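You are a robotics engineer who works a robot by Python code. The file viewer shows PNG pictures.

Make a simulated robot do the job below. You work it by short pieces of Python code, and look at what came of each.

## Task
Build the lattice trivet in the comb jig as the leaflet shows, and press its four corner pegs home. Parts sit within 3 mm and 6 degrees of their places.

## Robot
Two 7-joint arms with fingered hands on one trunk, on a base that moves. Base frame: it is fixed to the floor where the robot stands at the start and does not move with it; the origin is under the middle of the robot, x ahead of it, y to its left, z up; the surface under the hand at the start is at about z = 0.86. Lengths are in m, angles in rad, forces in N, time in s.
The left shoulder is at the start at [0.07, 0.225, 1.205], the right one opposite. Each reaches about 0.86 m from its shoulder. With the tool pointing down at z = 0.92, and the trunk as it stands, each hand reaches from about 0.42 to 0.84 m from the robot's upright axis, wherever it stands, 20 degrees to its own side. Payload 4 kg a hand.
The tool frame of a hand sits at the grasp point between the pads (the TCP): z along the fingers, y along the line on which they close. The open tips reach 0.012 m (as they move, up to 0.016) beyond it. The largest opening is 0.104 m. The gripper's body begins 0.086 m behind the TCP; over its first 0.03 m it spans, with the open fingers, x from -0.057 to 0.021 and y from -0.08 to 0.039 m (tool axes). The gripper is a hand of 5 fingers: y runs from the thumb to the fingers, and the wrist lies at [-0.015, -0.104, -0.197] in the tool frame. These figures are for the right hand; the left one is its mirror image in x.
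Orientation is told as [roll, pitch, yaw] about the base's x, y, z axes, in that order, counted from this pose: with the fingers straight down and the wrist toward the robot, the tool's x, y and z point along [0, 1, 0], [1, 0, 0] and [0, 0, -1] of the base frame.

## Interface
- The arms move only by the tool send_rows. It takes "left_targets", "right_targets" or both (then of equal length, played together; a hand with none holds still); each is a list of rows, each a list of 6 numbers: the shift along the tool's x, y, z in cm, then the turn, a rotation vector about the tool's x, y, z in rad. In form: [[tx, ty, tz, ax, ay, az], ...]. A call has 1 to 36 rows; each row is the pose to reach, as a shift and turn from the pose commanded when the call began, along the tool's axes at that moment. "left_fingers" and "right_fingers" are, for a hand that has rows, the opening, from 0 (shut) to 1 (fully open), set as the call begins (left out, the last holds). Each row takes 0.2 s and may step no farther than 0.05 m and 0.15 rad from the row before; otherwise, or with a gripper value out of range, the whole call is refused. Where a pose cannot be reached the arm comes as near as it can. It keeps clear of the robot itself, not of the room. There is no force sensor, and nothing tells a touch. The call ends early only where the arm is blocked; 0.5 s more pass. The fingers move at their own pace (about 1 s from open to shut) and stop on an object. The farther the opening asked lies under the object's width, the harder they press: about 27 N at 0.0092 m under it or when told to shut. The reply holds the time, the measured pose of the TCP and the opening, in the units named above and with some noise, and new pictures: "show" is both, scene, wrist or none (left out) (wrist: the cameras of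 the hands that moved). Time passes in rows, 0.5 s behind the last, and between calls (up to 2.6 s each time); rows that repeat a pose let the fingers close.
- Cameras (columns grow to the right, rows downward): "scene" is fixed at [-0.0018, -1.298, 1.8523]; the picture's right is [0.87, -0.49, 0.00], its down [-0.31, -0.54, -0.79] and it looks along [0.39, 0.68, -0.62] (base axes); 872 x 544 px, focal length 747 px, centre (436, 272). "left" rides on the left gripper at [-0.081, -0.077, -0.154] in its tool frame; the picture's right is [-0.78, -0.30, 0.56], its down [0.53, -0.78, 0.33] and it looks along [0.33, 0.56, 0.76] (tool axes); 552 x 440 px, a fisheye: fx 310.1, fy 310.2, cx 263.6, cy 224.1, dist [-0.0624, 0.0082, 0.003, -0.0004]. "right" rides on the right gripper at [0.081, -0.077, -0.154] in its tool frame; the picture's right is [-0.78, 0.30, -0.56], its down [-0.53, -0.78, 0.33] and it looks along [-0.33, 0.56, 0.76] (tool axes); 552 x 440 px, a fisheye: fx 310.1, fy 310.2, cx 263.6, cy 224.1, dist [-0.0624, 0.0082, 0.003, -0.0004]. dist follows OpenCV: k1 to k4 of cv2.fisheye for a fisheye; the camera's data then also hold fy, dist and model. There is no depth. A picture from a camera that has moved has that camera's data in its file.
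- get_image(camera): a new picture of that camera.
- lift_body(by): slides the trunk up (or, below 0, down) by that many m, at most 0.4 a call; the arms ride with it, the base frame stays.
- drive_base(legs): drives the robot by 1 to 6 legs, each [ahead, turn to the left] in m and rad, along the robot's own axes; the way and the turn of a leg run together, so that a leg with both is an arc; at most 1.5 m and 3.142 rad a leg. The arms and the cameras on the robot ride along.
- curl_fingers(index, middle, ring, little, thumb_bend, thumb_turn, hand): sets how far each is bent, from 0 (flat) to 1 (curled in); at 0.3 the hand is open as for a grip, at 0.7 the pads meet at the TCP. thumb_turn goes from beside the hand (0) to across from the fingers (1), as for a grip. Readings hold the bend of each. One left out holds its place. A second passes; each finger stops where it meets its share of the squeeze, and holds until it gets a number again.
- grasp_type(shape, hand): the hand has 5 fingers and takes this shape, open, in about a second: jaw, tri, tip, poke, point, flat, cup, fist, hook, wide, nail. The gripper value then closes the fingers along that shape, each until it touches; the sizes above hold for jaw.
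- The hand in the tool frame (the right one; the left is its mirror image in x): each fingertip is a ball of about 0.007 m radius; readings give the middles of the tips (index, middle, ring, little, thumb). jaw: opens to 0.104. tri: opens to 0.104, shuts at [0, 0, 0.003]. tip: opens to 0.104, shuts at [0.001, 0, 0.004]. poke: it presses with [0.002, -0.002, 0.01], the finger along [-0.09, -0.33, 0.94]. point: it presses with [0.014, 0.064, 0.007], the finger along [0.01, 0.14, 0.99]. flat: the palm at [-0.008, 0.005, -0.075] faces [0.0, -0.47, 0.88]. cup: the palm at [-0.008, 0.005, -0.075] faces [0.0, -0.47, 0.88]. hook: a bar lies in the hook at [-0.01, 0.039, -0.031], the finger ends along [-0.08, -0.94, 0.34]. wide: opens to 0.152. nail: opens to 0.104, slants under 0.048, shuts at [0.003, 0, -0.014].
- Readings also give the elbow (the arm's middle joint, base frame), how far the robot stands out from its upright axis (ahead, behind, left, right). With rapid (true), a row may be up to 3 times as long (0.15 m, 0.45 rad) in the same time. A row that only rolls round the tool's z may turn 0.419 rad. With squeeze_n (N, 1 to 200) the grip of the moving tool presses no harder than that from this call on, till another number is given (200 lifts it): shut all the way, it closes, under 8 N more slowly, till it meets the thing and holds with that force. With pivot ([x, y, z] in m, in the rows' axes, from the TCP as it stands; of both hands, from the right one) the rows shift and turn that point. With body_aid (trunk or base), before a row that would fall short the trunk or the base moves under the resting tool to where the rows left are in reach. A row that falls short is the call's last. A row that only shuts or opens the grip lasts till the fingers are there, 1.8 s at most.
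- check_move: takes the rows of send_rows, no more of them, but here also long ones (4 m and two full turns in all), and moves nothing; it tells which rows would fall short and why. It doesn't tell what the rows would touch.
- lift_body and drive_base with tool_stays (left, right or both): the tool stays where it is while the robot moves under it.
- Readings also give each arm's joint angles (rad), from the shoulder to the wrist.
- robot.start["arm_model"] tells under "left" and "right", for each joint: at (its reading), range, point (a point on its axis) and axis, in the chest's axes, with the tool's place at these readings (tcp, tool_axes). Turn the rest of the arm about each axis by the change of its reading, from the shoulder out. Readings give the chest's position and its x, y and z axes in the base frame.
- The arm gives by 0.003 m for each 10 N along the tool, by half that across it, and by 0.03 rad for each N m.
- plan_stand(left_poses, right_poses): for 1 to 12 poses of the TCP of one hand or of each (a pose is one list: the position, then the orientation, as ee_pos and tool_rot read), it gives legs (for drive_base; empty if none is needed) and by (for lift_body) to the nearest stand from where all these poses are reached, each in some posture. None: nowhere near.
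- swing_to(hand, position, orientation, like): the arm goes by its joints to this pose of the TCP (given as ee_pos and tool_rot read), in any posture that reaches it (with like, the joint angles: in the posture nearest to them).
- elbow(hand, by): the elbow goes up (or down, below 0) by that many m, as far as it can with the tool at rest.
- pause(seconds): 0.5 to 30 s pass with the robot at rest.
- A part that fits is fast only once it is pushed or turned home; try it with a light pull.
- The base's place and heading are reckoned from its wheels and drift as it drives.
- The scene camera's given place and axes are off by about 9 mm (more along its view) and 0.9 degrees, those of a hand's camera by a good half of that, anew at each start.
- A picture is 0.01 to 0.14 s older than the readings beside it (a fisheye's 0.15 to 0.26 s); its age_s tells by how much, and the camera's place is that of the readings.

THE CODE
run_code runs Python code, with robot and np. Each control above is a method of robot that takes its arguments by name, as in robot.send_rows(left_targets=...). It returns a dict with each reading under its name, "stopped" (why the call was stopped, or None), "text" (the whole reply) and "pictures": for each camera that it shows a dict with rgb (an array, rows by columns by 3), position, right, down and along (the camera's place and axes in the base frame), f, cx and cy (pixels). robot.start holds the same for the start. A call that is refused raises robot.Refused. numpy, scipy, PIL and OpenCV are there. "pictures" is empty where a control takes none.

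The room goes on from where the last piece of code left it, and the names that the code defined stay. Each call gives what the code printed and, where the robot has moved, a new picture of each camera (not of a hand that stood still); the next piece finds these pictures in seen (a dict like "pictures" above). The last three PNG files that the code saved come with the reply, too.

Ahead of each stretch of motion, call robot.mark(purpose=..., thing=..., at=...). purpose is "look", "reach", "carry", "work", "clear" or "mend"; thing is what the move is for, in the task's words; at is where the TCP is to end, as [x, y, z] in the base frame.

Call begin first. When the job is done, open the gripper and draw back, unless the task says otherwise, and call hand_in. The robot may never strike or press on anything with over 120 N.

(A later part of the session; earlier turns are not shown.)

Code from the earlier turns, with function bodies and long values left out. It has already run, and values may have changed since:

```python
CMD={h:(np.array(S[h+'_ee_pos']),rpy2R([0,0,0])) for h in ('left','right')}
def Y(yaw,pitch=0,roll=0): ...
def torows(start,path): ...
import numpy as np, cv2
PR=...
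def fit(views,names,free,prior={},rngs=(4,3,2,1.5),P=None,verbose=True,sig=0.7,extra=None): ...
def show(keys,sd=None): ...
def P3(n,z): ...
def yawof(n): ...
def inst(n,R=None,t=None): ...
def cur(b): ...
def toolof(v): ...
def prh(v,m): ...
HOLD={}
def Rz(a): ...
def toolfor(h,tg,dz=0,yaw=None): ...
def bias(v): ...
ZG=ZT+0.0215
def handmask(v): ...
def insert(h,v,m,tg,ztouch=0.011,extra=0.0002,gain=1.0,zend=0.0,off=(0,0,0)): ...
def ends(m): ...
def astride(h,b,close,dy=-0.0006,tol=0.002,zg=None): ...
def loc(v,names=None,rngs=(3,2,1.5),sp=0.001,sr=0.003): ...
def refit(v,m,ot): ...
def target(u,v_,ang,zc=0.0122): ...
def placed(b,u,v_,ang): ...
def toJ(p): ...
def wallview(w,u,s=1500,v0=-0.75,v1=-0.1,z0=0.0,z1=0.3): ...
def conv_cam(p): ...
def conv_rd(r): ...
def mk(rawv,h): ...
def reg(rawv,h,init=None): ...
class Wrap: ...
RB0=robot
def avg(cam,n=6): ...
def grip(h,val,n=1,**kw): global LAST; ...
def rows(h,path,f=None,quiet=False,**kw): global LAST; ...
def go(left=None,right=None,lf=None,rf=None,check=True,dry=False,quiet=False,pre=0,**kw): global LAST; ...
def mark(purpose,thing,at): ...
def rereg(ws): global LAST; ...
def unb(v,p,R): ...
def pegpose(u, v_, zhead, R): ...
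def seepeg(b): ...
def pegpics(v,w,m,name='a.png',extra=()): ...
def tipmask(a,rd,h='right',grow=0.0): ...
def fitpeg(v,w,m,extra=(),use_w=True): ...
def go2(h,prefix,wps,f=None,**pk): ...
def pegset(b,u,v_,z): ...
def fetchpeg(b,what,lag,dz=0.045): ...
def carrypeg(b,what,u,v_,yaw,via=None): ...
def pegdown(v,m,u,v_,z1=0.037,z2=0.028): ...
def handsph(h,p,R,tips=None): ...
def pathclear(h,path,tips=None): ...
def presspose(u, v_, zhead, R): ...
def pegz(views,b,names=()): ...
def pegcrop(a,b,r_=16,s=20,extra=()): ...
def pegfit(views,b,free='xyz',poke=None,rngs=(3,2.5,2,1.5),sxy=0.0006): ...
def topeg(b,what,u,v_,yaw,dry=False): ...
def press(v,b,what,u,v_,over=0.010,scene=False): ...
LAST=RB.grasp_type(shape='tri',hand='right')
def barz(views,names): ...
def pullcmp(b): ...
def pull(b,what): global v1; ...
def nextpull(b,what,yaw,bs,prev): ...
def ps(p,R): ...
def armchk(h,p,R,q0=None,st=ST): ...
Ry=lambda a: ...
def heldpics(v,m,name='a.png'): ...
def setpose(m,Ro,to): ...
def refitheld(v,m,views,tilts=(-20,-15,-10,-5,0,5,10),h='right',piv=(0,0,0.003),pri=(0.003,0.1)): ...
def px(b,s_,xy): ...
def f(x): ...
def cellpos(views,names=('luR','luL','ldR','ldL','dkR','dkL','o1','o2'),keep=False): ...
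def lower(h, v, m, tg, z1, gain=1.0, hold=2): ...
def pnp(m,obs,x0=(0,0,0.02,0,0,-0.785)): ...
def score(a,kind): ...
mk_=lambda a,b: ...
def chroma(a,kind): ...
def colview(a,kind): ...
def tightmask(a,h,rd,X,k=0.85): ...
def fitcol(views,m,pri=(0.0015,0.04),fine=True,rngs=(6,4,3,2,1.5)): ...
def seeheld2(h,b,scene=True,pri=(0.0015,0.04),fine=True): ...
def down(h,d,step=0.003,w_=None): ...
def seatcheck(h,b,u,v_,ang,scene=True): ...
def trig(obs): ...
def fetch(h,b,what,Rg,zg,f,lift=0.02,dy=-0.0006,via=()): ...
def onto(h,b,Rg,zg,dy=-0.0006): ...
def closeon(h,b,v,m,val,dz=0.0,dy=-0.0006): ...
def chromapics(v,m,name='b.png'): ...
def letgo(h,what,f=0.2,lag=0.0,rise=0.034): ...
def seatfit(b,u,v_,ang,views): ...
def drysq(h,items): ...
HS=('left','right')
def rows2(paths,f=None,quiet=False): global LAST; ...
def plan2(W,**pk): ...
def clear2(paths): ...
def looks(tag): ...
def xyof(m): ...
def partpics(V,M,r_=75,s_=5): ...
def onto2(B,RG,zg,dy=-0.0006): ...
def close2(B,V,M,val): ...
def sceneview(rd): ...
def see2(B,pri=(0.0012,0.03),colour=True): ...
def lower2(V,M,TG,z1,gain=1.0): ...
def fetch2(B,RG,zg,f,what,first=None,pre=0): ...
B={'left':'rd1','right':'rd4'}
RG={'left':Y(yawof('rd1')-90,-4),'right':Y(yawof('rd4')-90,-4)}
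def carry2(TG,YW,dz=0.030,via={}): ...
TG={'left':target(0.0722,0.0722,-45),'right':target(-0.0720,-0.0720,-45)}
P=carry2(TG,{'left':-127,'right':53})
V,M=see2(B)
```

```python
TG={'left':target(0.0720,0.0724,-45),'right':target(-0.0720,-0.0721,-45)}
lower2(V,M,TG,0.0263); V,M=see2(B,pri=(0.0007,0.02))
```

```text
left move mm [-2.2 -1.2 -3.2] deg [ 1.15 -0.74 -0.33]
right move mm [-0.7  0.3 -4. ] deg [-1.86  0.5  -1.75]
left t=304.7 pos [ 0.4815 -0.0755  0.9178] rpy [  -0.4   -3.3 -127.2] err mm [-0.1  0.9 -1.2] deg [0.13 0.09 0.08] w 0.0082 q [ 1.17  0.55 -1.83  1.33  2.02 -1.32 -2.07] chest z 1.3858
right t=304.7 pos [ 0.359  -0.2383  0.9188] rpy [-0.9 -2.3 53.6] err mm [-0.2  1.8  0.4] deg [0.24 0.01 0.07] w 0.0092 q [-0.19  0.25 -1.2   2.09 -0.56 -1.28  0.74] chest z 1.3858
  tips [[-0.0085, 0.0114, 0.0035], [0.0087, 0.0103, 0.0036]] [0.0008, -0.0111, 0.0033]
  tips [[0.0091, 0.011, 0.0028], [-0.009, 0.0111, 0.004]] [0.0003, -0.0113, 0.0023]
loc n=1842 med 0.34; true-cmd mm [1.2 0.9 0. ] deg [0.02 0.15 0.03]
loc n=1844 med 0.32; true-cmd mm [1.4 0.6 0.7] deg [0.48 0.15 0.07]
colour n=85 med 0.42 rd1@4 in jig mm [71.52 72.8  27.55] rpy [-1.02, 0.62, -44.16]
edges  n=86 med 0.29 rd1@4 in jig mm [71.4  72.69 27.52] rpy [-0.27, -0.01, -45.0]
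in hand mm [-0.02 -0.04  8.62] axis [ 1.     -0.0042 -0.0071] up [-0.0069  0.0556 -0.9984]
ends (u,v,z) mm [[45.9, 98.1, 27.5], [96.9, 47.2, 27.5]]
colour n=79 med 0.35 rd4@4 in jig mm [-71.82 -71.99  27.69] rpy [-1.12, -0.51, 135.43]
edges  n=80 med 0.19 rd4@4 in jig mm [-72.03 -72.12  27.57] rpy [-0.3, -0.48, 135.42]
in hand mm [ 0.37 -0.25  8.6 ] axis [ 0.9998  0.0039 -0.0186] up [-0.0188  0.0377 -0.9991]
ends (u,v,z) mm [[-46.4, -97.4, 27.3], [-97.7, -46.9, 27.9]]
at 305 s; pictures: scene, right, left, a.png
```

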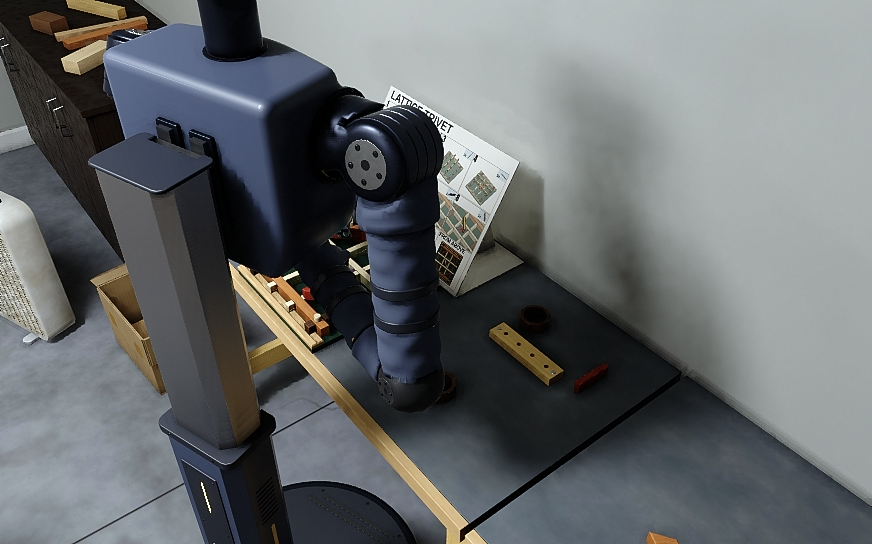

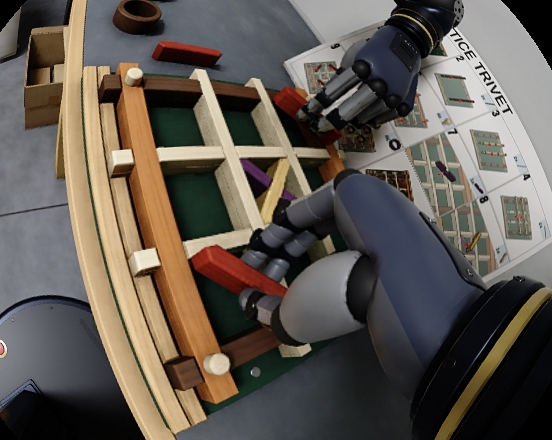

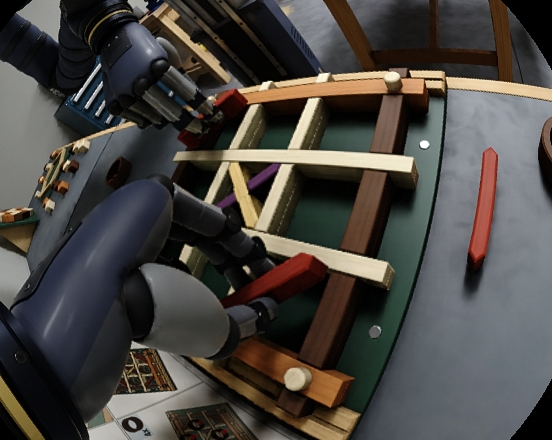

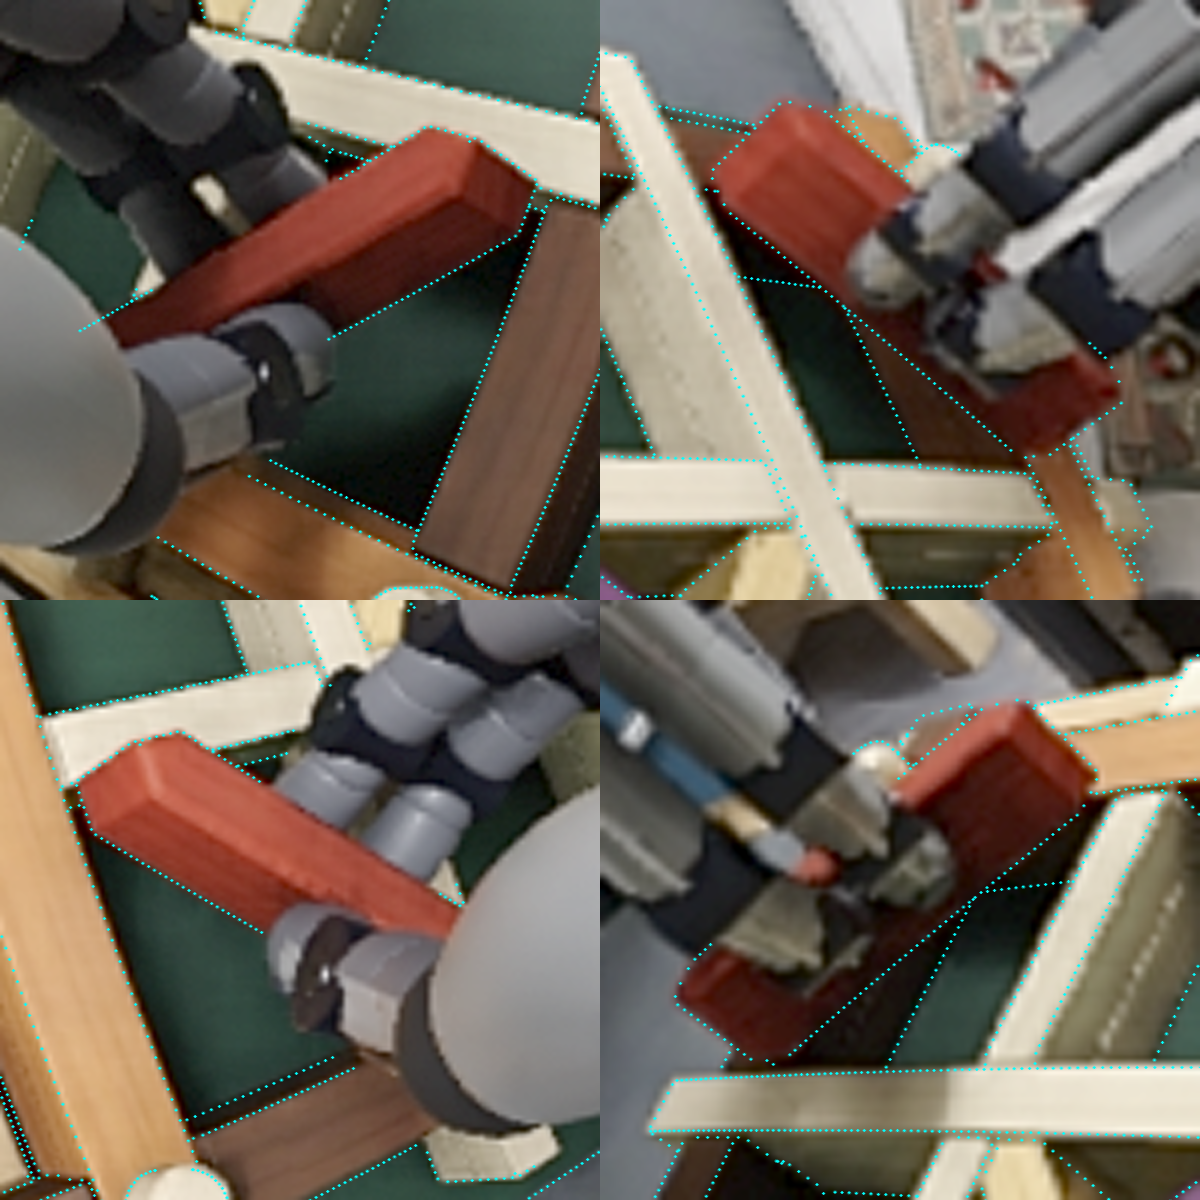

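```python
def lags(V): 
    L={h:LAST[h+'_ee_pos'][2]-CMD[h][0][2]-(0.5*(V[h]['rd'][h+'_ee_pos'][2]+toolof(V[h])[0][2])-V[h]['cmd'][0][2]) for h in V}; print('lags mm',{h:round(a*1e3,1) for h,a in L.items()}); return L
def down2(d,step=0.003,hs=HS):
    zs=[0.002]
    while zs[-1]<d-0.0035: zs.append(zs[-1]+step)
    zs+=[d-(d-zs[-1])*0.2,d]
    return rows2({h:[(CMD[h][0]-[0,0,z],CMD[h][1]) for z in zs] for h in hs})
lower2(V,M,TG,0.018,gain=0.7); L=lags(V)
if max(L.values())<0.0022: down2(0.013); L=lags(V)
V,M=see2(B,pri=(0.0007,0.02))
```

```text
left move mm [ 0.6 -0.3 -8.5] deg [ 0.15 -0.11 -0.  ]
right move mm [-0.   0.2 -9.1] deg [-0.37 -0.14 -0.3 ]
left t=306.5 pos [ 0.4819 -0.0749  0.9094] rpy [  -0.5   -3.5 -127.2] err mm [-0.3  1.7 -1. ] deg [-0.13  0.34  0.08] w 0.0082 q [ 1.16  0.54 -1.83  1.3   2.02 -1.32 -2.09] chest z 1.3858
right t=306.5 pos [ 0.359  -0.2388  0.9101] rpy [-1.3 -1.9 53.2] err mm [-0.1  1.1  0.8] deg [-0.    0.1   0.01] w 0.0093 q [-0.19  0.24 -1.2   2.05 -0.56 -1.26  0.76] chest z 1.3858
  tips [[-0.0085, 0.0114, 0.0035], [0.0087, 0.0103, 0.0036]] [0.0008, -0.0111, 0.0033]
  tips [[0.0091, 0.011, 0.0028], [-0.009, 0.0111, 0.004]] [0.0003, -0.0113, 0.0023]
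lags mm {'left': np.float64(-0.5), 'right': np.float64(0.2)}
left t=308.2 pos [ 0.4833 -0.0758  0.8981] rpy [  -0.5   -3.5 -127.2] err mm [1.1 0.8 0.7] deg [-0.13  0.34  0.08] w 0.0082 q [ 1.15  0.52 -1.86  1.27  2.04 -1.3  -2.12] chest z 1.3846
right t=308.2 pos [ 0.36   -0.2382  0.8964] rpy [-1.3 -1.9 53.2] err mm [0.9 1.7 0.1] deg [-0.    0.1   0.01] w 0.009 q [-0.18  0.25 -1.21  2.02 -0.57 -1.24  0.79] chest z 1.3846
  tips [[-0.0085, 0.0114, 0.0035], [0.0087, 0.0103, 0.0036]] [0.0008, -0.0111, 0.0033]
  tips [[0.0082, 0.0128, 0.0035], [-0.009, 0.0111, 0.004]] [0.0008, -0.0101, 0.002]
lags mm {'left': np.float64(1.2), 'right': np.float64(-0.5)}
loc n=1898 med 0.31; true-cmd mm [ 1.7  0.2 -1.2] deg [-0.19  0.3   0.02]
loc n=1856 med 0.38; true-cmd mm [1.6 0.7 0.5] deg [ 0.26  0.12 -0.09]
colour n=46 med 0.39 rd1@5 in jig mm [72.36 71.8   4.89] rpy [-0.55, 0.87, -44.46]
edges  n=48 med 0.31 rd1@5 in jig mm [72.07 71.88  5.26] rpy [-0.05, 0.26, -44.79]
in hand mm [-0.36 -0.03  8.14] axis [ 1.     -0.0082 -0.0026] up [-0.0021  0.0606 -0.9982]
ends (u,v,z) mm [[46.5, 97.2, 5.4], [97.6, 46.5, 5.1]]
colour n=42 med 0.19 rd4@5 in jig mm [-71.44 -71.97   5.11] rpy [0.03, 0.13, 134.04]
edges  n=41 med 0.24 rd4@5 in jig mm [-71.5  -72.15   5.01] rpy [1.31, 0.12, 134.05]
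in hand mm [0.1  0.22 8.93] axis [ 0.9997  0.0198 -0.0163] up [-0.0174  0.0593 -0.9981]
ends (u,v,z) mm [[-46.5, -98.0, 5.1], [-96.5, -46.3, 4.9]]
at 308 s; pictures: scene, right, left, a.png
```

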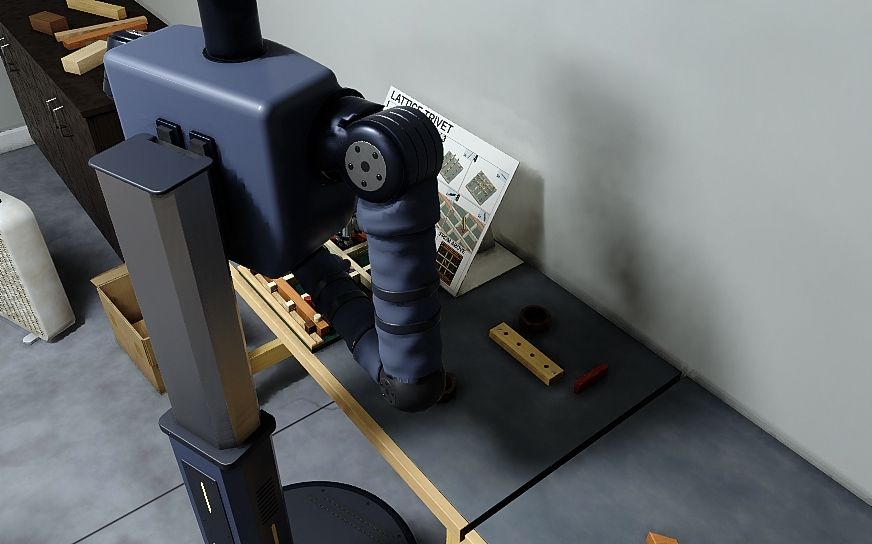

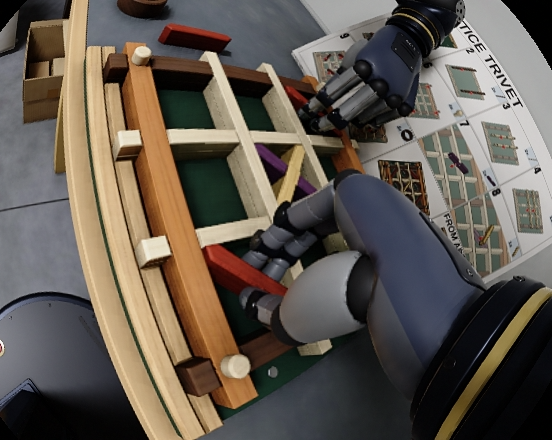

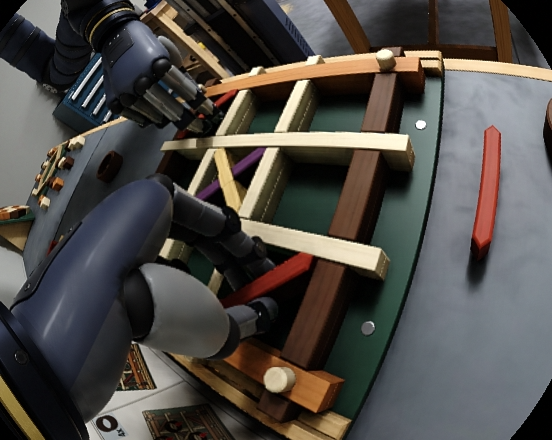

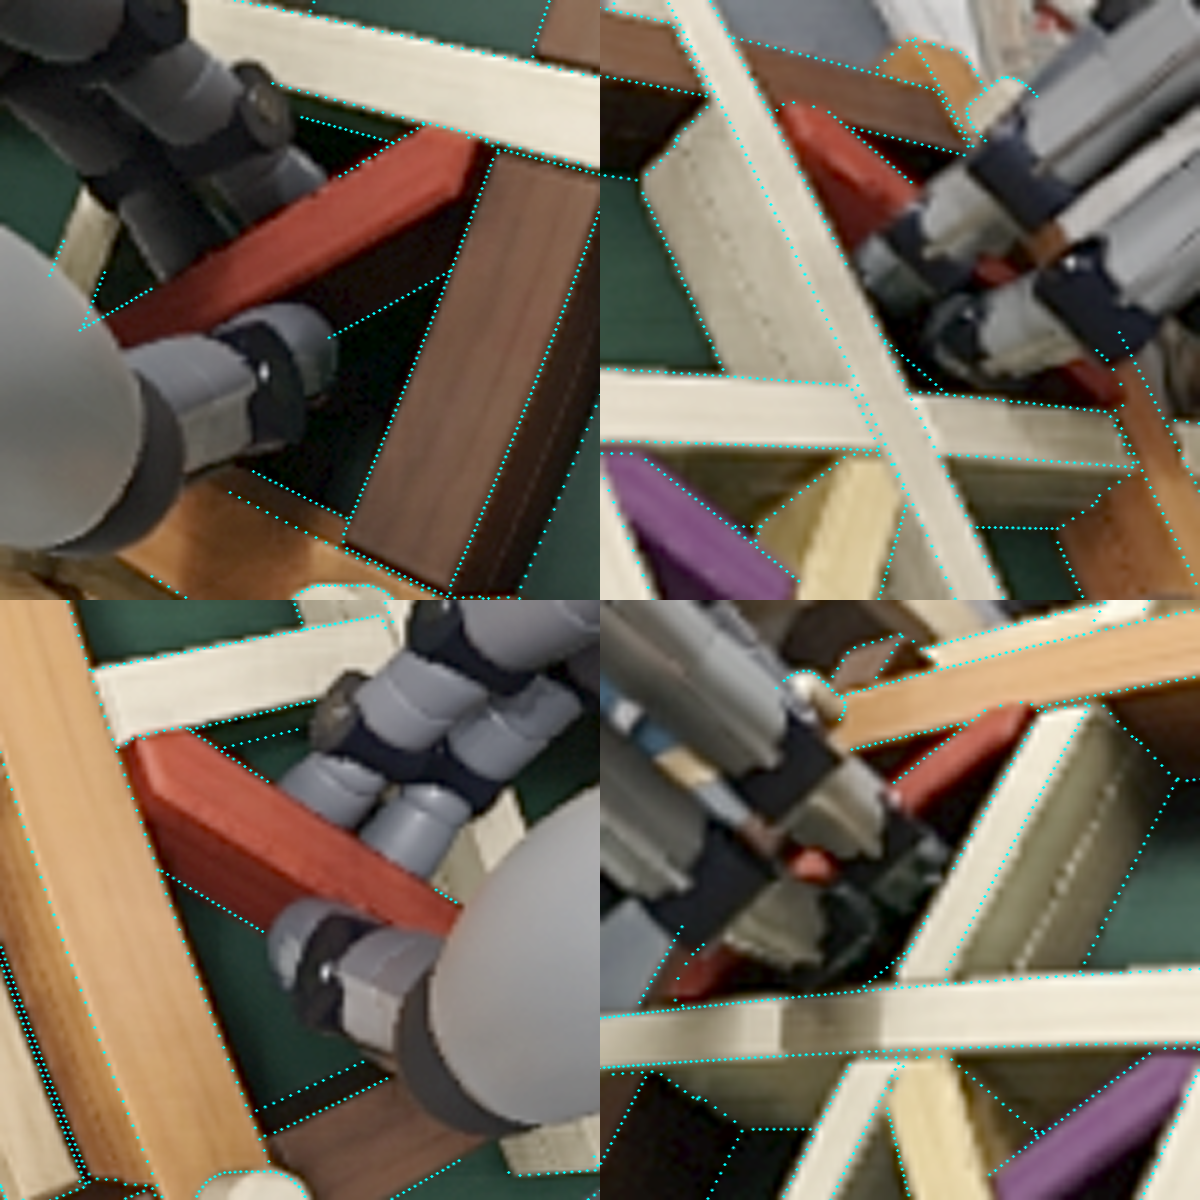

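```python
def onto2(B,RG,zg,dy=-0.0002,f=None):
    V=looks('over'); W={}
    for h,b in B.items():
        v=V[h]; loc(v); a0=PR[b+'.a']; fr=xyof(b); fit([v],[b],fr,{k:(PR[k],0.002 if k[-1]!='a' else 0.05) for k in fr},rngs=(3,2,1.5)); show(fr)
        Rg=Rz(PR[b+'.a']-a0)@RG[h]; off=Rg@np.array([0,dy,0.003]); off[2]=0; p,R=unb(v,P3(b,zg)-off,Rg); W[h]=[(p+[0,0,0.016],R,0.012),(p,R,0.009)]
    rows2(plan2(W),f=f); V=looks('astride'); M={}
    for h,b in B.items():
        M[h]=m=inst(cur(b)); loc(V[h]); fit([V[h]],[m],xyof(m),rngs=(3,2,1.5)); prh(V[h],m)
    partpics(V,M); return V,M
def leave2(B2,RG,zg,f,what,via={}):
    W={}
    for h,b in B2.items():
        c,R=CMD[h]; pg=P3(b,zg); W[h]=[(c+[0,0,0.008],R,0.005),(np.r_[c[:2],0.945],R,0.016)]+via.get(h,[])+[(np.r_[pg[:2],0.945],RG[h]),(pg+[0,0,0.028],RG[h],0.016)]
    P=plan2(W); P={h:[CMD[h]]+P[h] for h in P}; clear2(P)
    for h in P: print(h,[(int(a[0]*1e3),int(a[1]*1e3),int((a[2]-0.871)*1e3)) for a in [toJ(p) for p,R in P[h]]])
    mark('reach',what,P3(B2['right'],zg)); return P
for b,u,v_,a in(('rd1',0.072,0.0722,-45),('rd4',-0.072,-0.0721,135)): c_,R_=target(u,v_,a,0.0005); inst(cur(b),R_,c_)
B={'left':'rd2','right':'rd3'}; RG={'left':Y(yawof('rd2')-90,-4),'right':Y(yawof('rd3')+90,-4)}
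P=leave2(B,RG,ZG+0.001,0.18,'last two red braces'); rows2(P,f=0.18)
V,M=onto2(B,RG,ZG+0.001,f=0.225)
```

```text
clearance mm leaflet L 60 R 133 wall L 156 R 99 hands 125 24 rows
left [(71, 72, 26), (71, 72, 27), (71, 72, 30), (71, 72, 34), (71, 72, 40), (71, 72, 50), (71, 72, 59), (70, 74, 66), (65, 79, 71), (57, 89, 73), (47, 101, 73), (37, 114, 73), (27, 126, 73), (17, 138, 73), (6, 150, 73), (-4, 162, 73), (-14, 174, 73), (-21, 183, 71), (-26, 188, 66), (-26, 189, 57), (-26, 189, 48), (-26, 189, 41), (-26, 189, 38), (-26, 189, 38)]
right [(-73, -73, 25), (-73, -73, 27), (-73, -73, 31), (-73, -73, 42), (-73, -73, 58), (-69, -79, 69), (-54, -103, 73), (-33, -136, 73), (-13, -169, 73), (8, -201, 73), (28, -234, 73), (49, -266, 73), (69, -299, 73), (90, -331, 73), (111, -364, 73), (131, -396, 73), (152, -429, 73), (172, -461, 73), (193, -494, 73), (205, -513, 67), (207, -516, 54), (207, -516, 43), (207, -516, 39), (207, -516, 38)]
left t=314.4 pos [0.3701 0.0268 0.9087] rpy [  0.2  -4.  -84.2] err mm [ 0.4  0.8 -0.4] deg [ 0.06 -0.17 -0.11] w 0.0195 q [ 1.05  1.12 -1.82  1.59  2.2  -0.92 -1.94] chest z 1.3873
right t=314.4 pos [ 0.6968 -0.6403  0.9087] rpy [ 0.  -4.2 96.6] err mm [-0.9 -0.4 -0.4] deg [ 0.18  0.02 -0.2 ] w 0.0198 q [ 0.41  1.42 -1.23  1.43  2.58 -0.78 -2.02] chest z 1.3873
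  tips [[-0.0094, 0.0164, 0.0038], [0.0094, 0.0154, 0.0032]] [-0.0003, -0.0172, 0.0031]
  tips [[0.008, 0.0158, 0.0041], [-0.0078, 0.017, 0.0029]] [-0.0003, -0.017, 0.0019]
loc n=1709 med 0.24; true-cmd mm [ 1.3  0.5 -0.3] deg [-0.1  -0.21 -0.25]
n 57 med|e| 0.19
rd2.x=369.87 rd2.y=26.12 rd2.a=5.83
loc n=701 med 0.17; true-cmd mm [ 0.3 -1.4  0.5] deg [ 0.18 -0.09 -0.32]
n 53 med|e| 0.15
rd3.x=697.50 rd3.y=-639.86 rd3.a=6.94
left t=315.9 pos [0.3694 0.0268 0.8819] rpy [ -0.1  -3.8 -83.9] err mm [0.8 1.1 0.4] deg [ 0.05 -0.13 -0.01] w 0.0234 q [ 0.99  1.07 -1.81  1.51  2.21 -0.9  -1.99] chest z 1.3873
right t=315.9 pos [ 0.6955 -0.6378  0.8808] rpy [ 0.3 -3.8 97.2] err mm [-1.7  0.6 -0.2] deg [-0.01  0.17 -0.04] w 0.0209 q [ 0.39  1.34 -1.23  1.34  2.57 -0.79 -2.05] chest z 1.3873
  tips [[-0.009, 0.0185, 0.0042], [0.0085, 0.0179, 0.0037]] [0.0, -0.0202, 0.003]
  tips [[0.0079, 0.018, 0.0031], [-0.0076, 0.0182, 0.004]] [0.0003, -0.0195, 0.0028]
loc n=1702 med 0.27; true-cmd mm [ 1.   0.1 -1.2] deg [ 0.   -0.14 -0.06]
n 61 med|e| 0.11
in hand mm [ 0.3  -0.8   8.37] axis [ 1.0e+00  6.2e-03 -6.0e-04] up [-0.001   0.0679 -0.9977]
loc n=545 med 0.18; true-cmd mm [-0.1 -0.9  0.3] deg [-0.07  0.1  -0.27]
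n 53 med|e| 0.19
in hand mm [-0.31 -1.08  9.47] axis [-1.     -0.0013 -0.004 ] up [ 0.0039  0.0658 -0.9978]
at 316 s; pictures: scene, right, left, a.png
```

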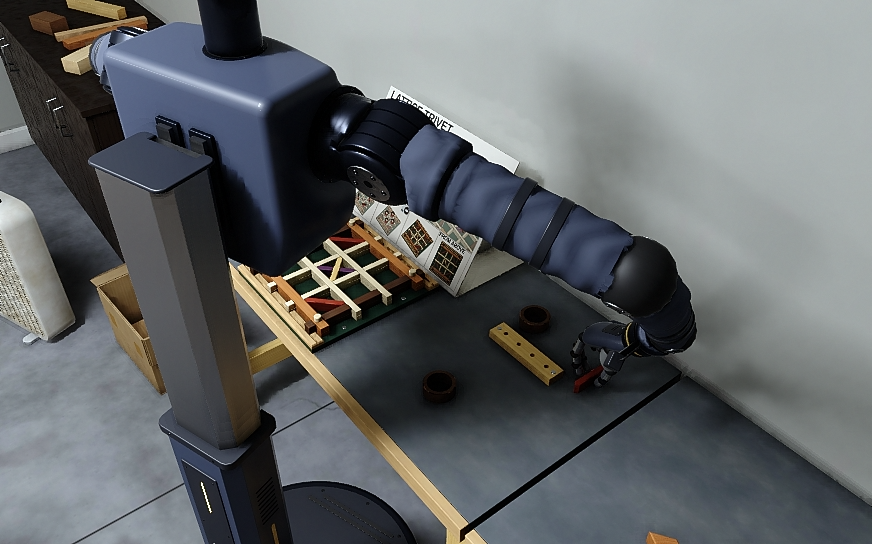

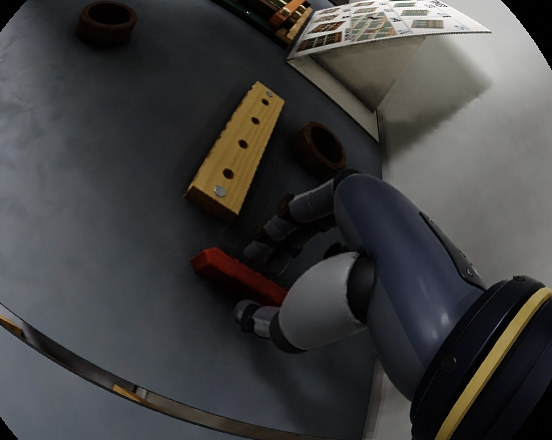

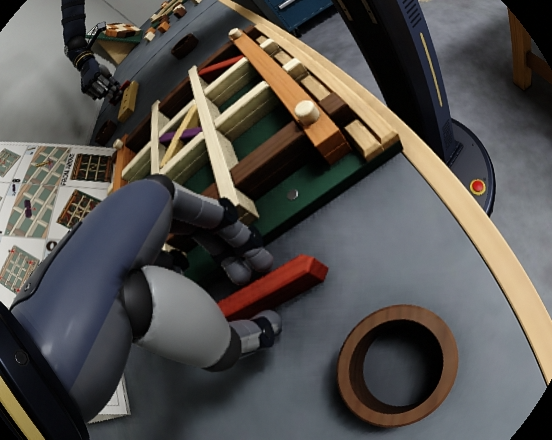

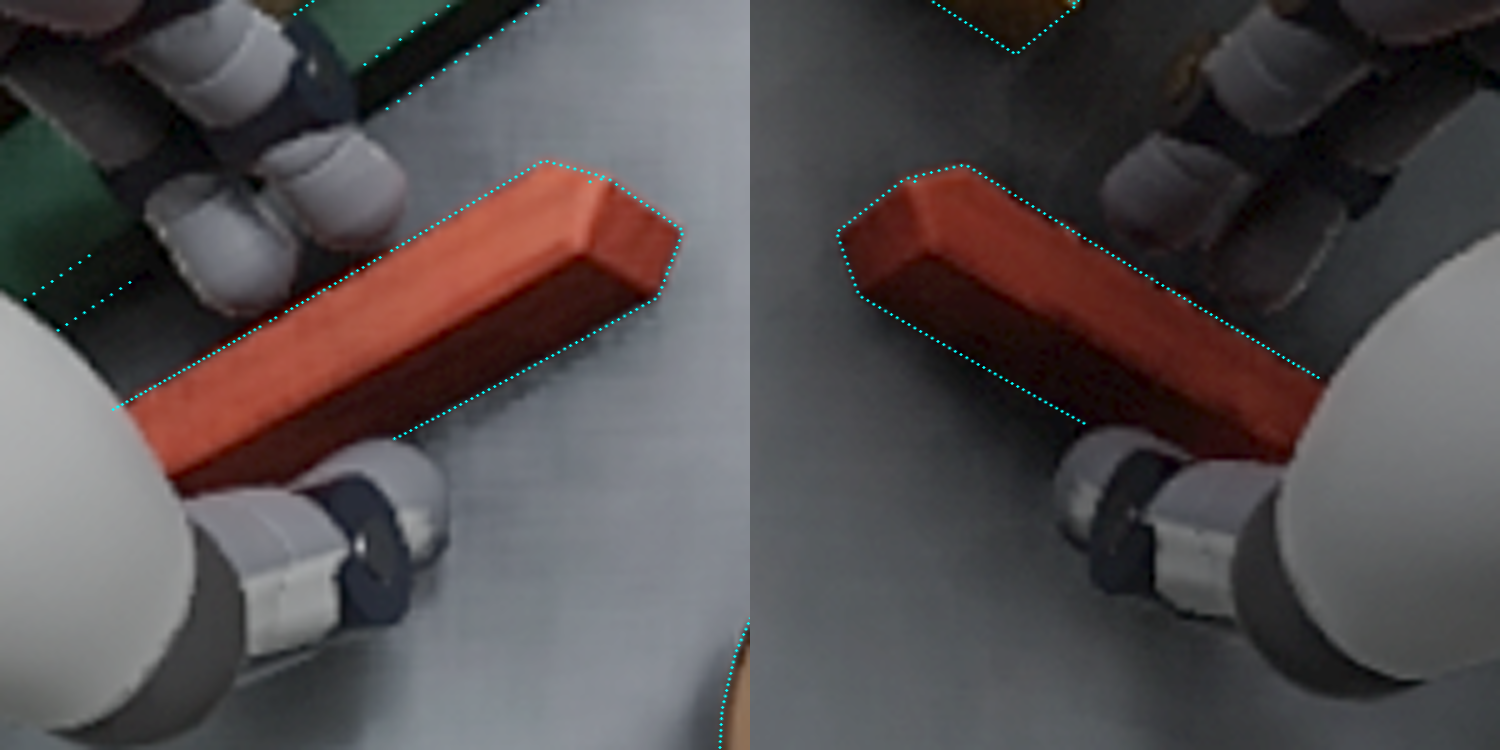

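```python
V,M=close2(B,V,M,0.048)
TG={'left':target(-0.0720,0.0724,45),'right':target(0.0720,-0.0721,45)}; P=carry2(TG,{'left':-37,'right':143},via={})
print(RB0.check_move(**{h+'_targets':torows(CMD[h],P[h]) for h in P})['text'][:200])
```

```text
left t=317.2 pos [0.3693 0.0271 0.8819] rpy [ -0.1  -3.8 -83.9] err mm [0.7 1.4 0.4] deg [ 0.05 -0.13 -0.01] w 0.01 q [ 0.99  1.07 -1.81  1.51  2.21 -0.89 -1.99] chest z 1.3873
right t=317.2 pos [ 0.6955 -0.6377  0.8807] rpy [ 0.3 -3.8 97.2] err mm [-1.7  0.7 -0.3] deg [-0.01  0.17 -0.04] w 0.0098 q [ 0.39  1.34 -1.23  1.34  2.57 -0.79 -2.05] chest z 1.3873
  tips [[-0.009, 0.0123, 0.003], [0.0089, 0.0104, 0.0034]] [-0.0016, -0.0103, 0.0014]
  tips [[0.0086, 0.0117, 0.0032], [-0.0087, 0.0122, 0.0036]] [0.0003, -0.0097, 0.0014]
loc n=1693 med 0.27; true-cmd mm [ 1.1  0.2 -1. ] deg [ 0.04 -0.16 -0.08]
n 43 med|e| 0.10
in hand mm [0.21 0.19 8.65] axis [ 0.998  -0.0623 -0.005 ] up [-7.000e-04  6.890e-02 -9.976e-01]
rd2@2.x=369.98 rd2@2.y=25.14 rd2@2.z=0.03 rd2@2.a=9.59 rd2@2.r=0.10 rd2@2.p=-0.01
loc n=543 med 0.19; true-cmd mm [ 0.  -0.9  0. ] deg [-0.09  0.08 -0.3 ]
n 36 med|e| 0.36
in hand mm [-0.34  0.88  9.17] axis [-0.9995 -0.0316 -0.0032] up [ 1.000e-04  9.780e-02 -9.952e-01]
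rd3@2.x=697.31 rd3@2.y=-638.17 rd3@2.z=0.13 rd3@2.a=5.13 rd3@2.r=-1.86 rd3@2.p=0.14
clearance mm leaflet L 148 R 62 wall L 328 R 99 hands 130 20 rows
left [(-27, 188, -7), (-27, 188, 0), (-27, 188, 9), (-28, 186, 22), (-29, 184, 38), (-30, 180, 52), (-34, 171, 57), (-39, 159, 57), (-43, 146, 57), (-48, 134, 57), (-53, 121, 57), (-58, 109, 57), (-63, 97, 57), (-67, 85, 57), (-71, 76, 55), (-72, 72, 49), (-72, 72, 40), (-72, 72, 33), (-72, 72, 31), (-72, 72, 30)]
right [(207, -513, -7), (207, -513, 4), (206, -511, 22), (205, -506, 46), (198, -484, 56), (186, -446, 56), (175, -409, 56), (163, -371, 56), (152, -333, 56), (140, -296, 57), (129, -258, 57), (117, -221, 57), (106, -183, 57), (94, -146, 57), (83, -108, 57), (74, -78, 55), (72, -72, 44), (72, -72, 34), (72, -72, 31), (72, -72, 30)]
every row is in reach
left fingertips at the last pose, as now bent (base frame): [[0.338, -0.102, 0.919], [0.349, -0.087, 0.919], [0.343, -0.061, 0.98], [0.349, -0.051, 0.986], [0.326, -0.081, 0.919]
at 317 s; pictures: scene, right, left, a.png
```

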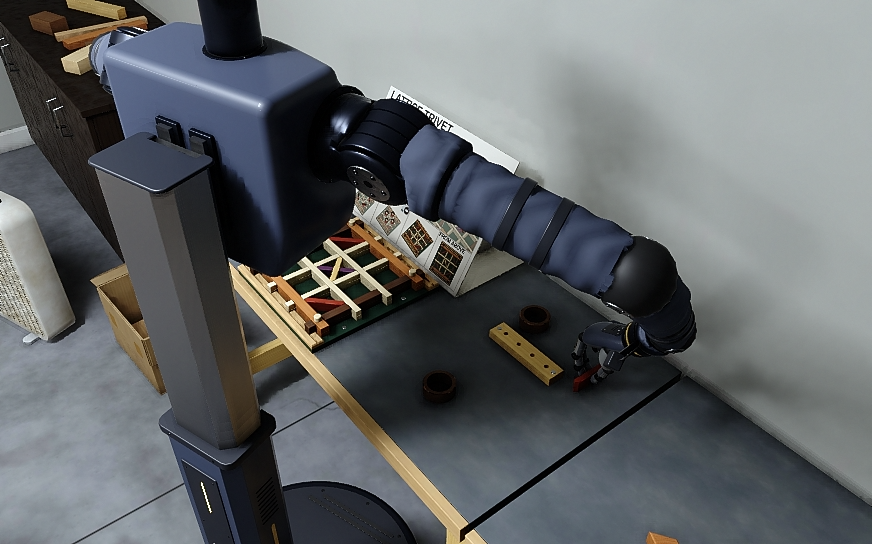

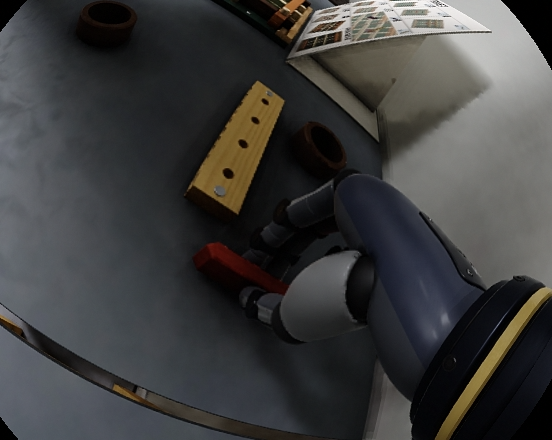

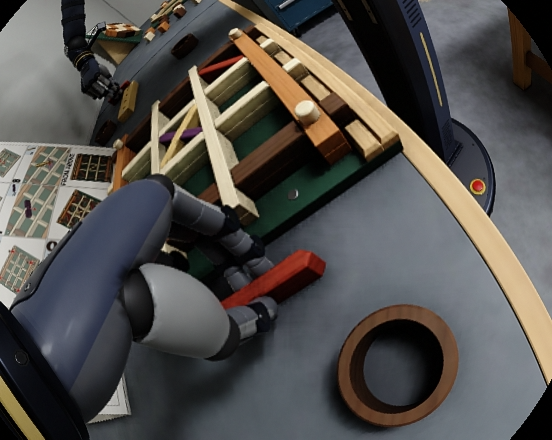

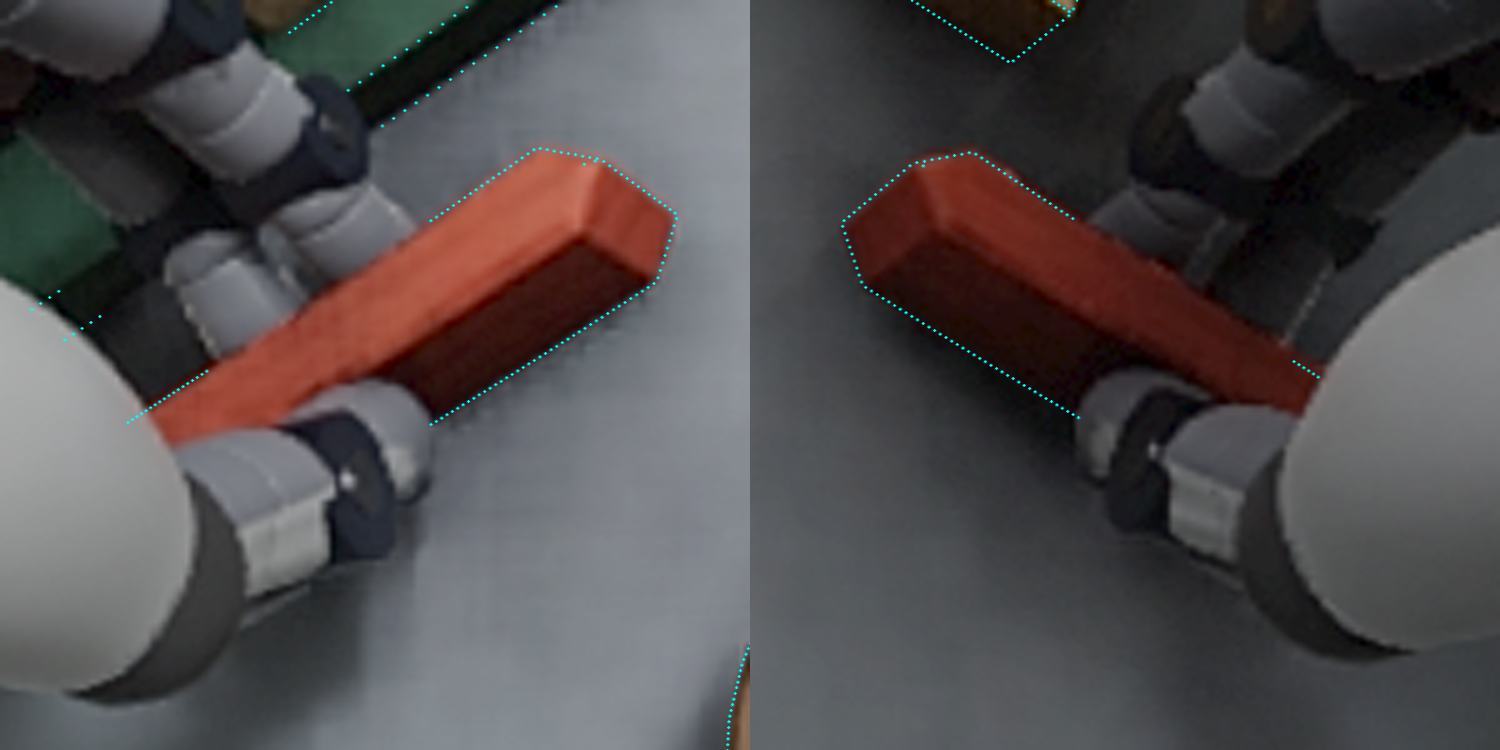

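```python
for h in HS:
    t,Rh=HOLD[h]; x=Rh[:,0]*[1,0.35,1]; x/=np.linalg.norm(x); z=np.array([Rh[0,2],0.055,-1]); z-=x*(x@z); z/=np.linalg.norm(z); t[1]=0; t[2]-=0.0004; HOLD[h]=(t,np.c_[x,np.cross(z,x),z])
BI=np.array([0.0014,0.0007,0]); P=carry2({h:(TG[h][0]-BI,TG[h][1]) for h in HS},{'left':-37,'right':143})
mark('carry','last two red braces',toolfor('right',TG['right'],0.004,143)[0]); rows2(P); V,M=see2(B); cp=cellpos([V['left'],V['right']])
for b,u,v_,a in(('rd1',0.072,0.0722,-45),('rd4',-0.072,-0.0721,135)): seatfit(b,u,v_,a,[V['left'],V['right']])
```

```text
clearance mm leaflet L 148 R 64 wall L 328 R 99 hands 127 20 rows
left [(-27, 188, -7), (-27, 188, 0), (-27, 188, 10), (-28, 186, 24), (-29, 184, 40), (-31, 179, 54), (-35, 170, 57), (-39, 157, 57), (-44, 145, 57), (-49, 133, 57), (-54, 121, 57), (-59, 109, 57), (-64, 97, 57), (-68, 85, 57), (-72, 75, 55), (-73, 72, 49), (-73, 72, 40), (-73, 72, 33), (-73, 72, 31), (-73, 72, 30)]
right [(207, -514, -7), (207, -514, 4), (206, -511, 23), (204, -507, 46), (198, -484, 56), (186, -447, 56), (174, -409, 56), (163, -372, 57), (151, -334, 57), (140, -297, 57), (128, -259, 57), (116, -221, 57), (105, -184, 57), (93, -146, 57), (82, -109, 57), (72, -79, 55), (71, -73, 44), (71, -73, 34), (71, -73, 31), (71, -73, 30)]
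left t=321.5 pos [ 0.3374 -0.0961  0.9206] rpy [ -0.1  -3.2 -38.4] err mm [-1.2  0.4 -0.9] deg [ 0.08 -0.06 -0.12] w 0.0091 q [ 0.66  1.29 -1.7   2.19  0.51 -0.29  0.2 ] chest z 1.3859
right t=321.5 pos [ 0.5019 -0.2199  0.9224] rpy [  0.3  -3.2 143.4] err mm [0.  0.5 0.4] deg [-0.08  0.13 -0.2 ] w 0.0098 q [ 0.83  0.48 -1.45  1.63  1.52 -0.98 -1.1 ] chest z 1.3859
  tips [[-0.0089, 0.0111, 0.004], [0.009, 0.0102, 0.0042]] [-0.0004, -0.0106, 0.0024]
  tips [[0.009, 0.0106, 0.0031], [-0.0083, 0.0117, 0.0033]] [0.0001, -0.0096, 0.0027]
loc n=1887 med 0.36; true-cmd mm [ 1.6  0.2 -0.5] deg [-0.12 -0.14 -0.25]
loc n=1725 med 0.35; true-cmd mm [1.4 0.5 0.8] deg [ 0.02  0.17 -0.31]
colour n=84 med 0.30 rd2@3 in jig mm [-71.5   72.22  28.91] rpy [-1.32, -0.27, 45.6]
edges  n=83 med 0.20 rd2@3 in jig mm [-71.94  72.38  28.75] rpy [-0.09, -0.13, 45.72]
in hand mm [ 0.49 -0.47  9.37] axis [ 0.9992 -0.0384 -0.0084] up [-0.0062  0.0569 -0.9984]
ends (u,v,z) mm [[-97.1, 46.6, 28.7], [-46.8, 98.2, 28.8]]
colour n=80 med 0.36 rd3@3 in jig mm [ 71.87 -72.4   33.02] rpy [-0.08, 0.74, 45.14]
edges  n=80 med 0.19 rd3@3 in jig mm [ 71.82 -72.51  33.01] rpy [-0.9, 0.24, 45.74]
in hand mm [-0.09  0.2   6.98] axis [-1.e+00  7.e-03  6.e-04] up [-1.000e-04  7.330e-02 -9.973e-01]
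ends (u,v,z) mm [[46.7, -98.3, 33.2], [96.9, -46.7, 32.9]]
luR v -36.00 slope deg -0.21 n 296 | luL v 36.02 slope deg -0.09 n 147 | ldR u -35.94 slope deg -0.09 n 372 | ldL u 36.03 slope deg -0.02 n 189 | dkR v -111.50 slope deg -0.08 n 402 | dkL v 111.01 slope deg -0.01 n 113 | o1 u -110.83 slope deg 0.02 n 467 | o2 u 111.25 slope deg -0.04 n 130 | 
Traceback (most recent call last):
  File "code147", line 5, in <module>
    for b,u,v_,a in(('rd1',0.072,0.0722,-45),('rd4',-0.072,-0.0721,135)): seatfit(b,u,v_,a,[V['left'],V['right']])
                                                                          ~~~~~~~^^^^^^^^^^^^^^^^^^^^^^^^^^^^^^^^^
  File "code138", line 5, in seatfit
    fit(views,[m],fr,{k:(PR[k],{'x':.0004,'y':.0004,'z':.003,'a':.01,'r':.015,'p':.03}[k[-1]]) for k in fr},rngs=(2.5,2,1.5),verbose=False); print('n=%d med %.2f'%(len(fit.e),np.median(np.abs(fit.e))),end=' '); injig(m); return m
    ~~~^^^^^^^^^^^^^^^^^^^^^^^^^^^^^^^^^^^^^^^^^^^^^^^^^^^^^^^^^^^^^^^^^^^^^^^^^^^^^^^^^^^^^^^^^^^^^^^^^^^^^^^^^^^^^^^^^^^^^^^^^^^^^^^^^^^^
ValueError: need at least one array to concatenate
at 322 s; pictures: scene, right, left, a.png
```

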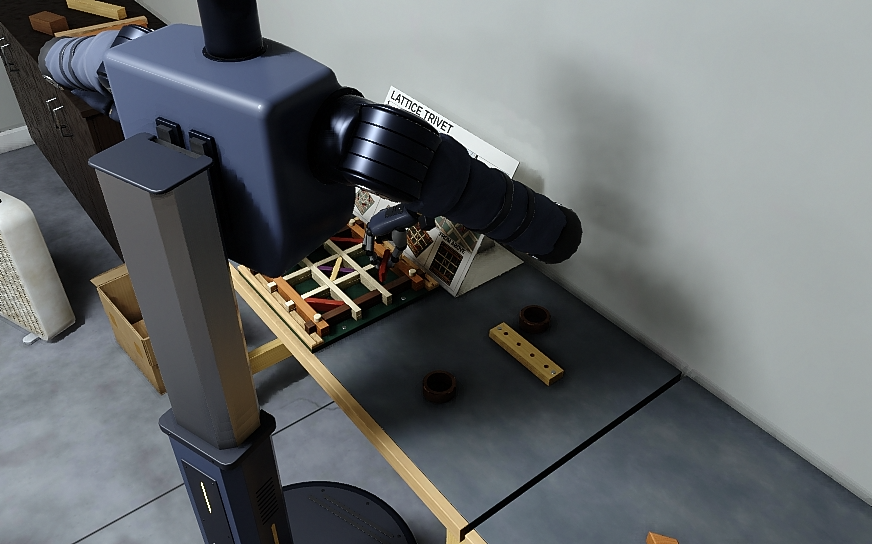

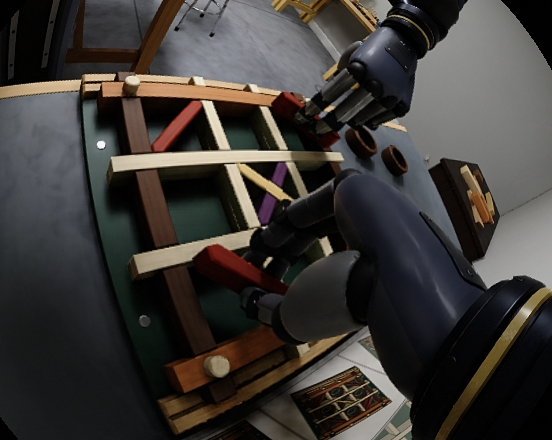

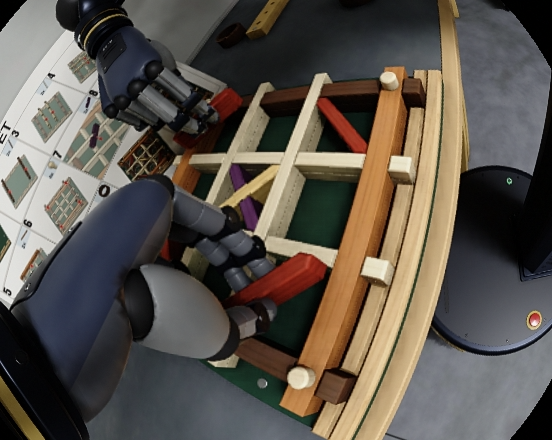

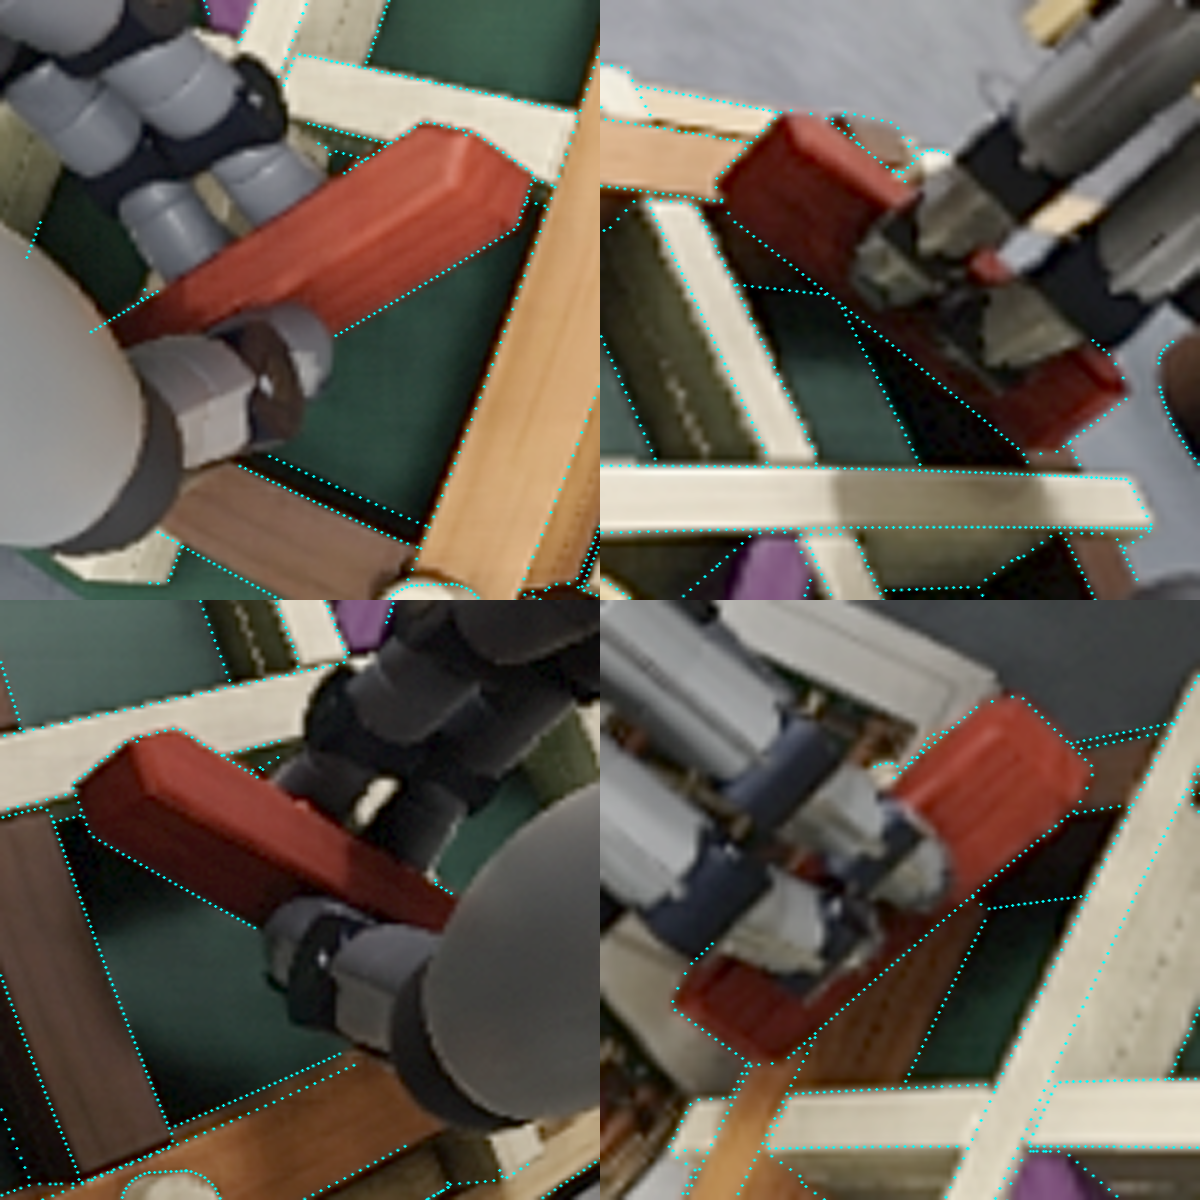

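```python
V,M=see2(B)
for h in HS:
    P0=dict(PR); t,Rh=HOLD[h]; p,R=toolof(V[h]); setpose(M[h],R@Rh,p+R@t-R@Rh@[0,0,0.012]); fitcol([V[h]],M[h],(0.0008,0.02)); prh(V[h],M[h]); PR.update(P0)
seatfit('rd4',-0.072,-0.0721,135,[V['left'],V['right']])
```

```text
loc n=1887 med 0.36; true-cmd mm [ 1.6  0.2 -0.5] deg [-0.12 -0.14 -0.25]
loc n=1725 med 0.35; true-cmd mm [1.4 0.6 0.8] deg [ 0.02  0.17 -0.31]
colour n=84 med 0.25 rd2@4 in jig mm [-71.53  72.18  28.89] rpy [-1.45, -0.19, 45.6]
edges  n=83 med 0.22 rd2@4 in jig mm [-71.93  72.36  28.73] rpy [-0.22, -0.12, 45.74]
in hand mm [ 0.48 -0.48  9.39] axis [ 0.9992 -0.0388 -0.0084] up [-0.0062  0.0545 -0.9985]
ends (u,v,z) mm [[-97.1, 46.6, 28.7], [-46.8, 98.1, 28.8]]
colour n=80 med 0.39 rd3@4 in jig mm [ 71.97 -72.37  33.09] rpy [-0.1, 0.63, 45.09]
edges  n=80 med 0.19 rd3@4 in jig mm [ 71.84 -72.52  33.04] rpy [-0.9, 0.21, 45.76]
in hand mm [-0.08  0.18  6.92] axis [-1.      0.0073 -0.    ] up [ 6.000e-04  7.330e-02 -9.973e-01]
ends (u,v,z) mm [[46.7, -98.3, 33.2], [97.0, -46.7, 32.9]]
colour n=44 med 0.16 rd2@4 in jig mm [-71.74  72.11  29.37] rpy [-1.29, -0.12, 45.18]
edges  n=43 med 0.15 rd2@4 in jig mm [-72.06  72.32  29.33] rpy [0.1, -0.23, 45.19]
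in hand mm [ 0.33 -0.44  8.8 ] axis [ 0.9995 -0.0291 -0.0096] up [-0.0078  0.0602 -0.9982]
colour n=36 med 0.49 rd3@4 in jig mm [ 71.86 -71.21  31.53] rpy [-0.25, 0.16, 44.95]
edges  n=35 med 0.19 rd3@4 in jig mm [ 71.83 -71.45  31.51] rpy [-1.39, -0.45, 45.43]
in hand mm [-0.71  0.95  8.5 ] axis [-0.9999  0.0024 -0.0117] up [ 0.0119  0.0818 -0.9966]
n=72 med 0.36 rd4@6 in jig mm [-72.17 -72.19   1.29] rpy [1.57, 0.62, 134.57]
at 322 s; pictures: a.png
```

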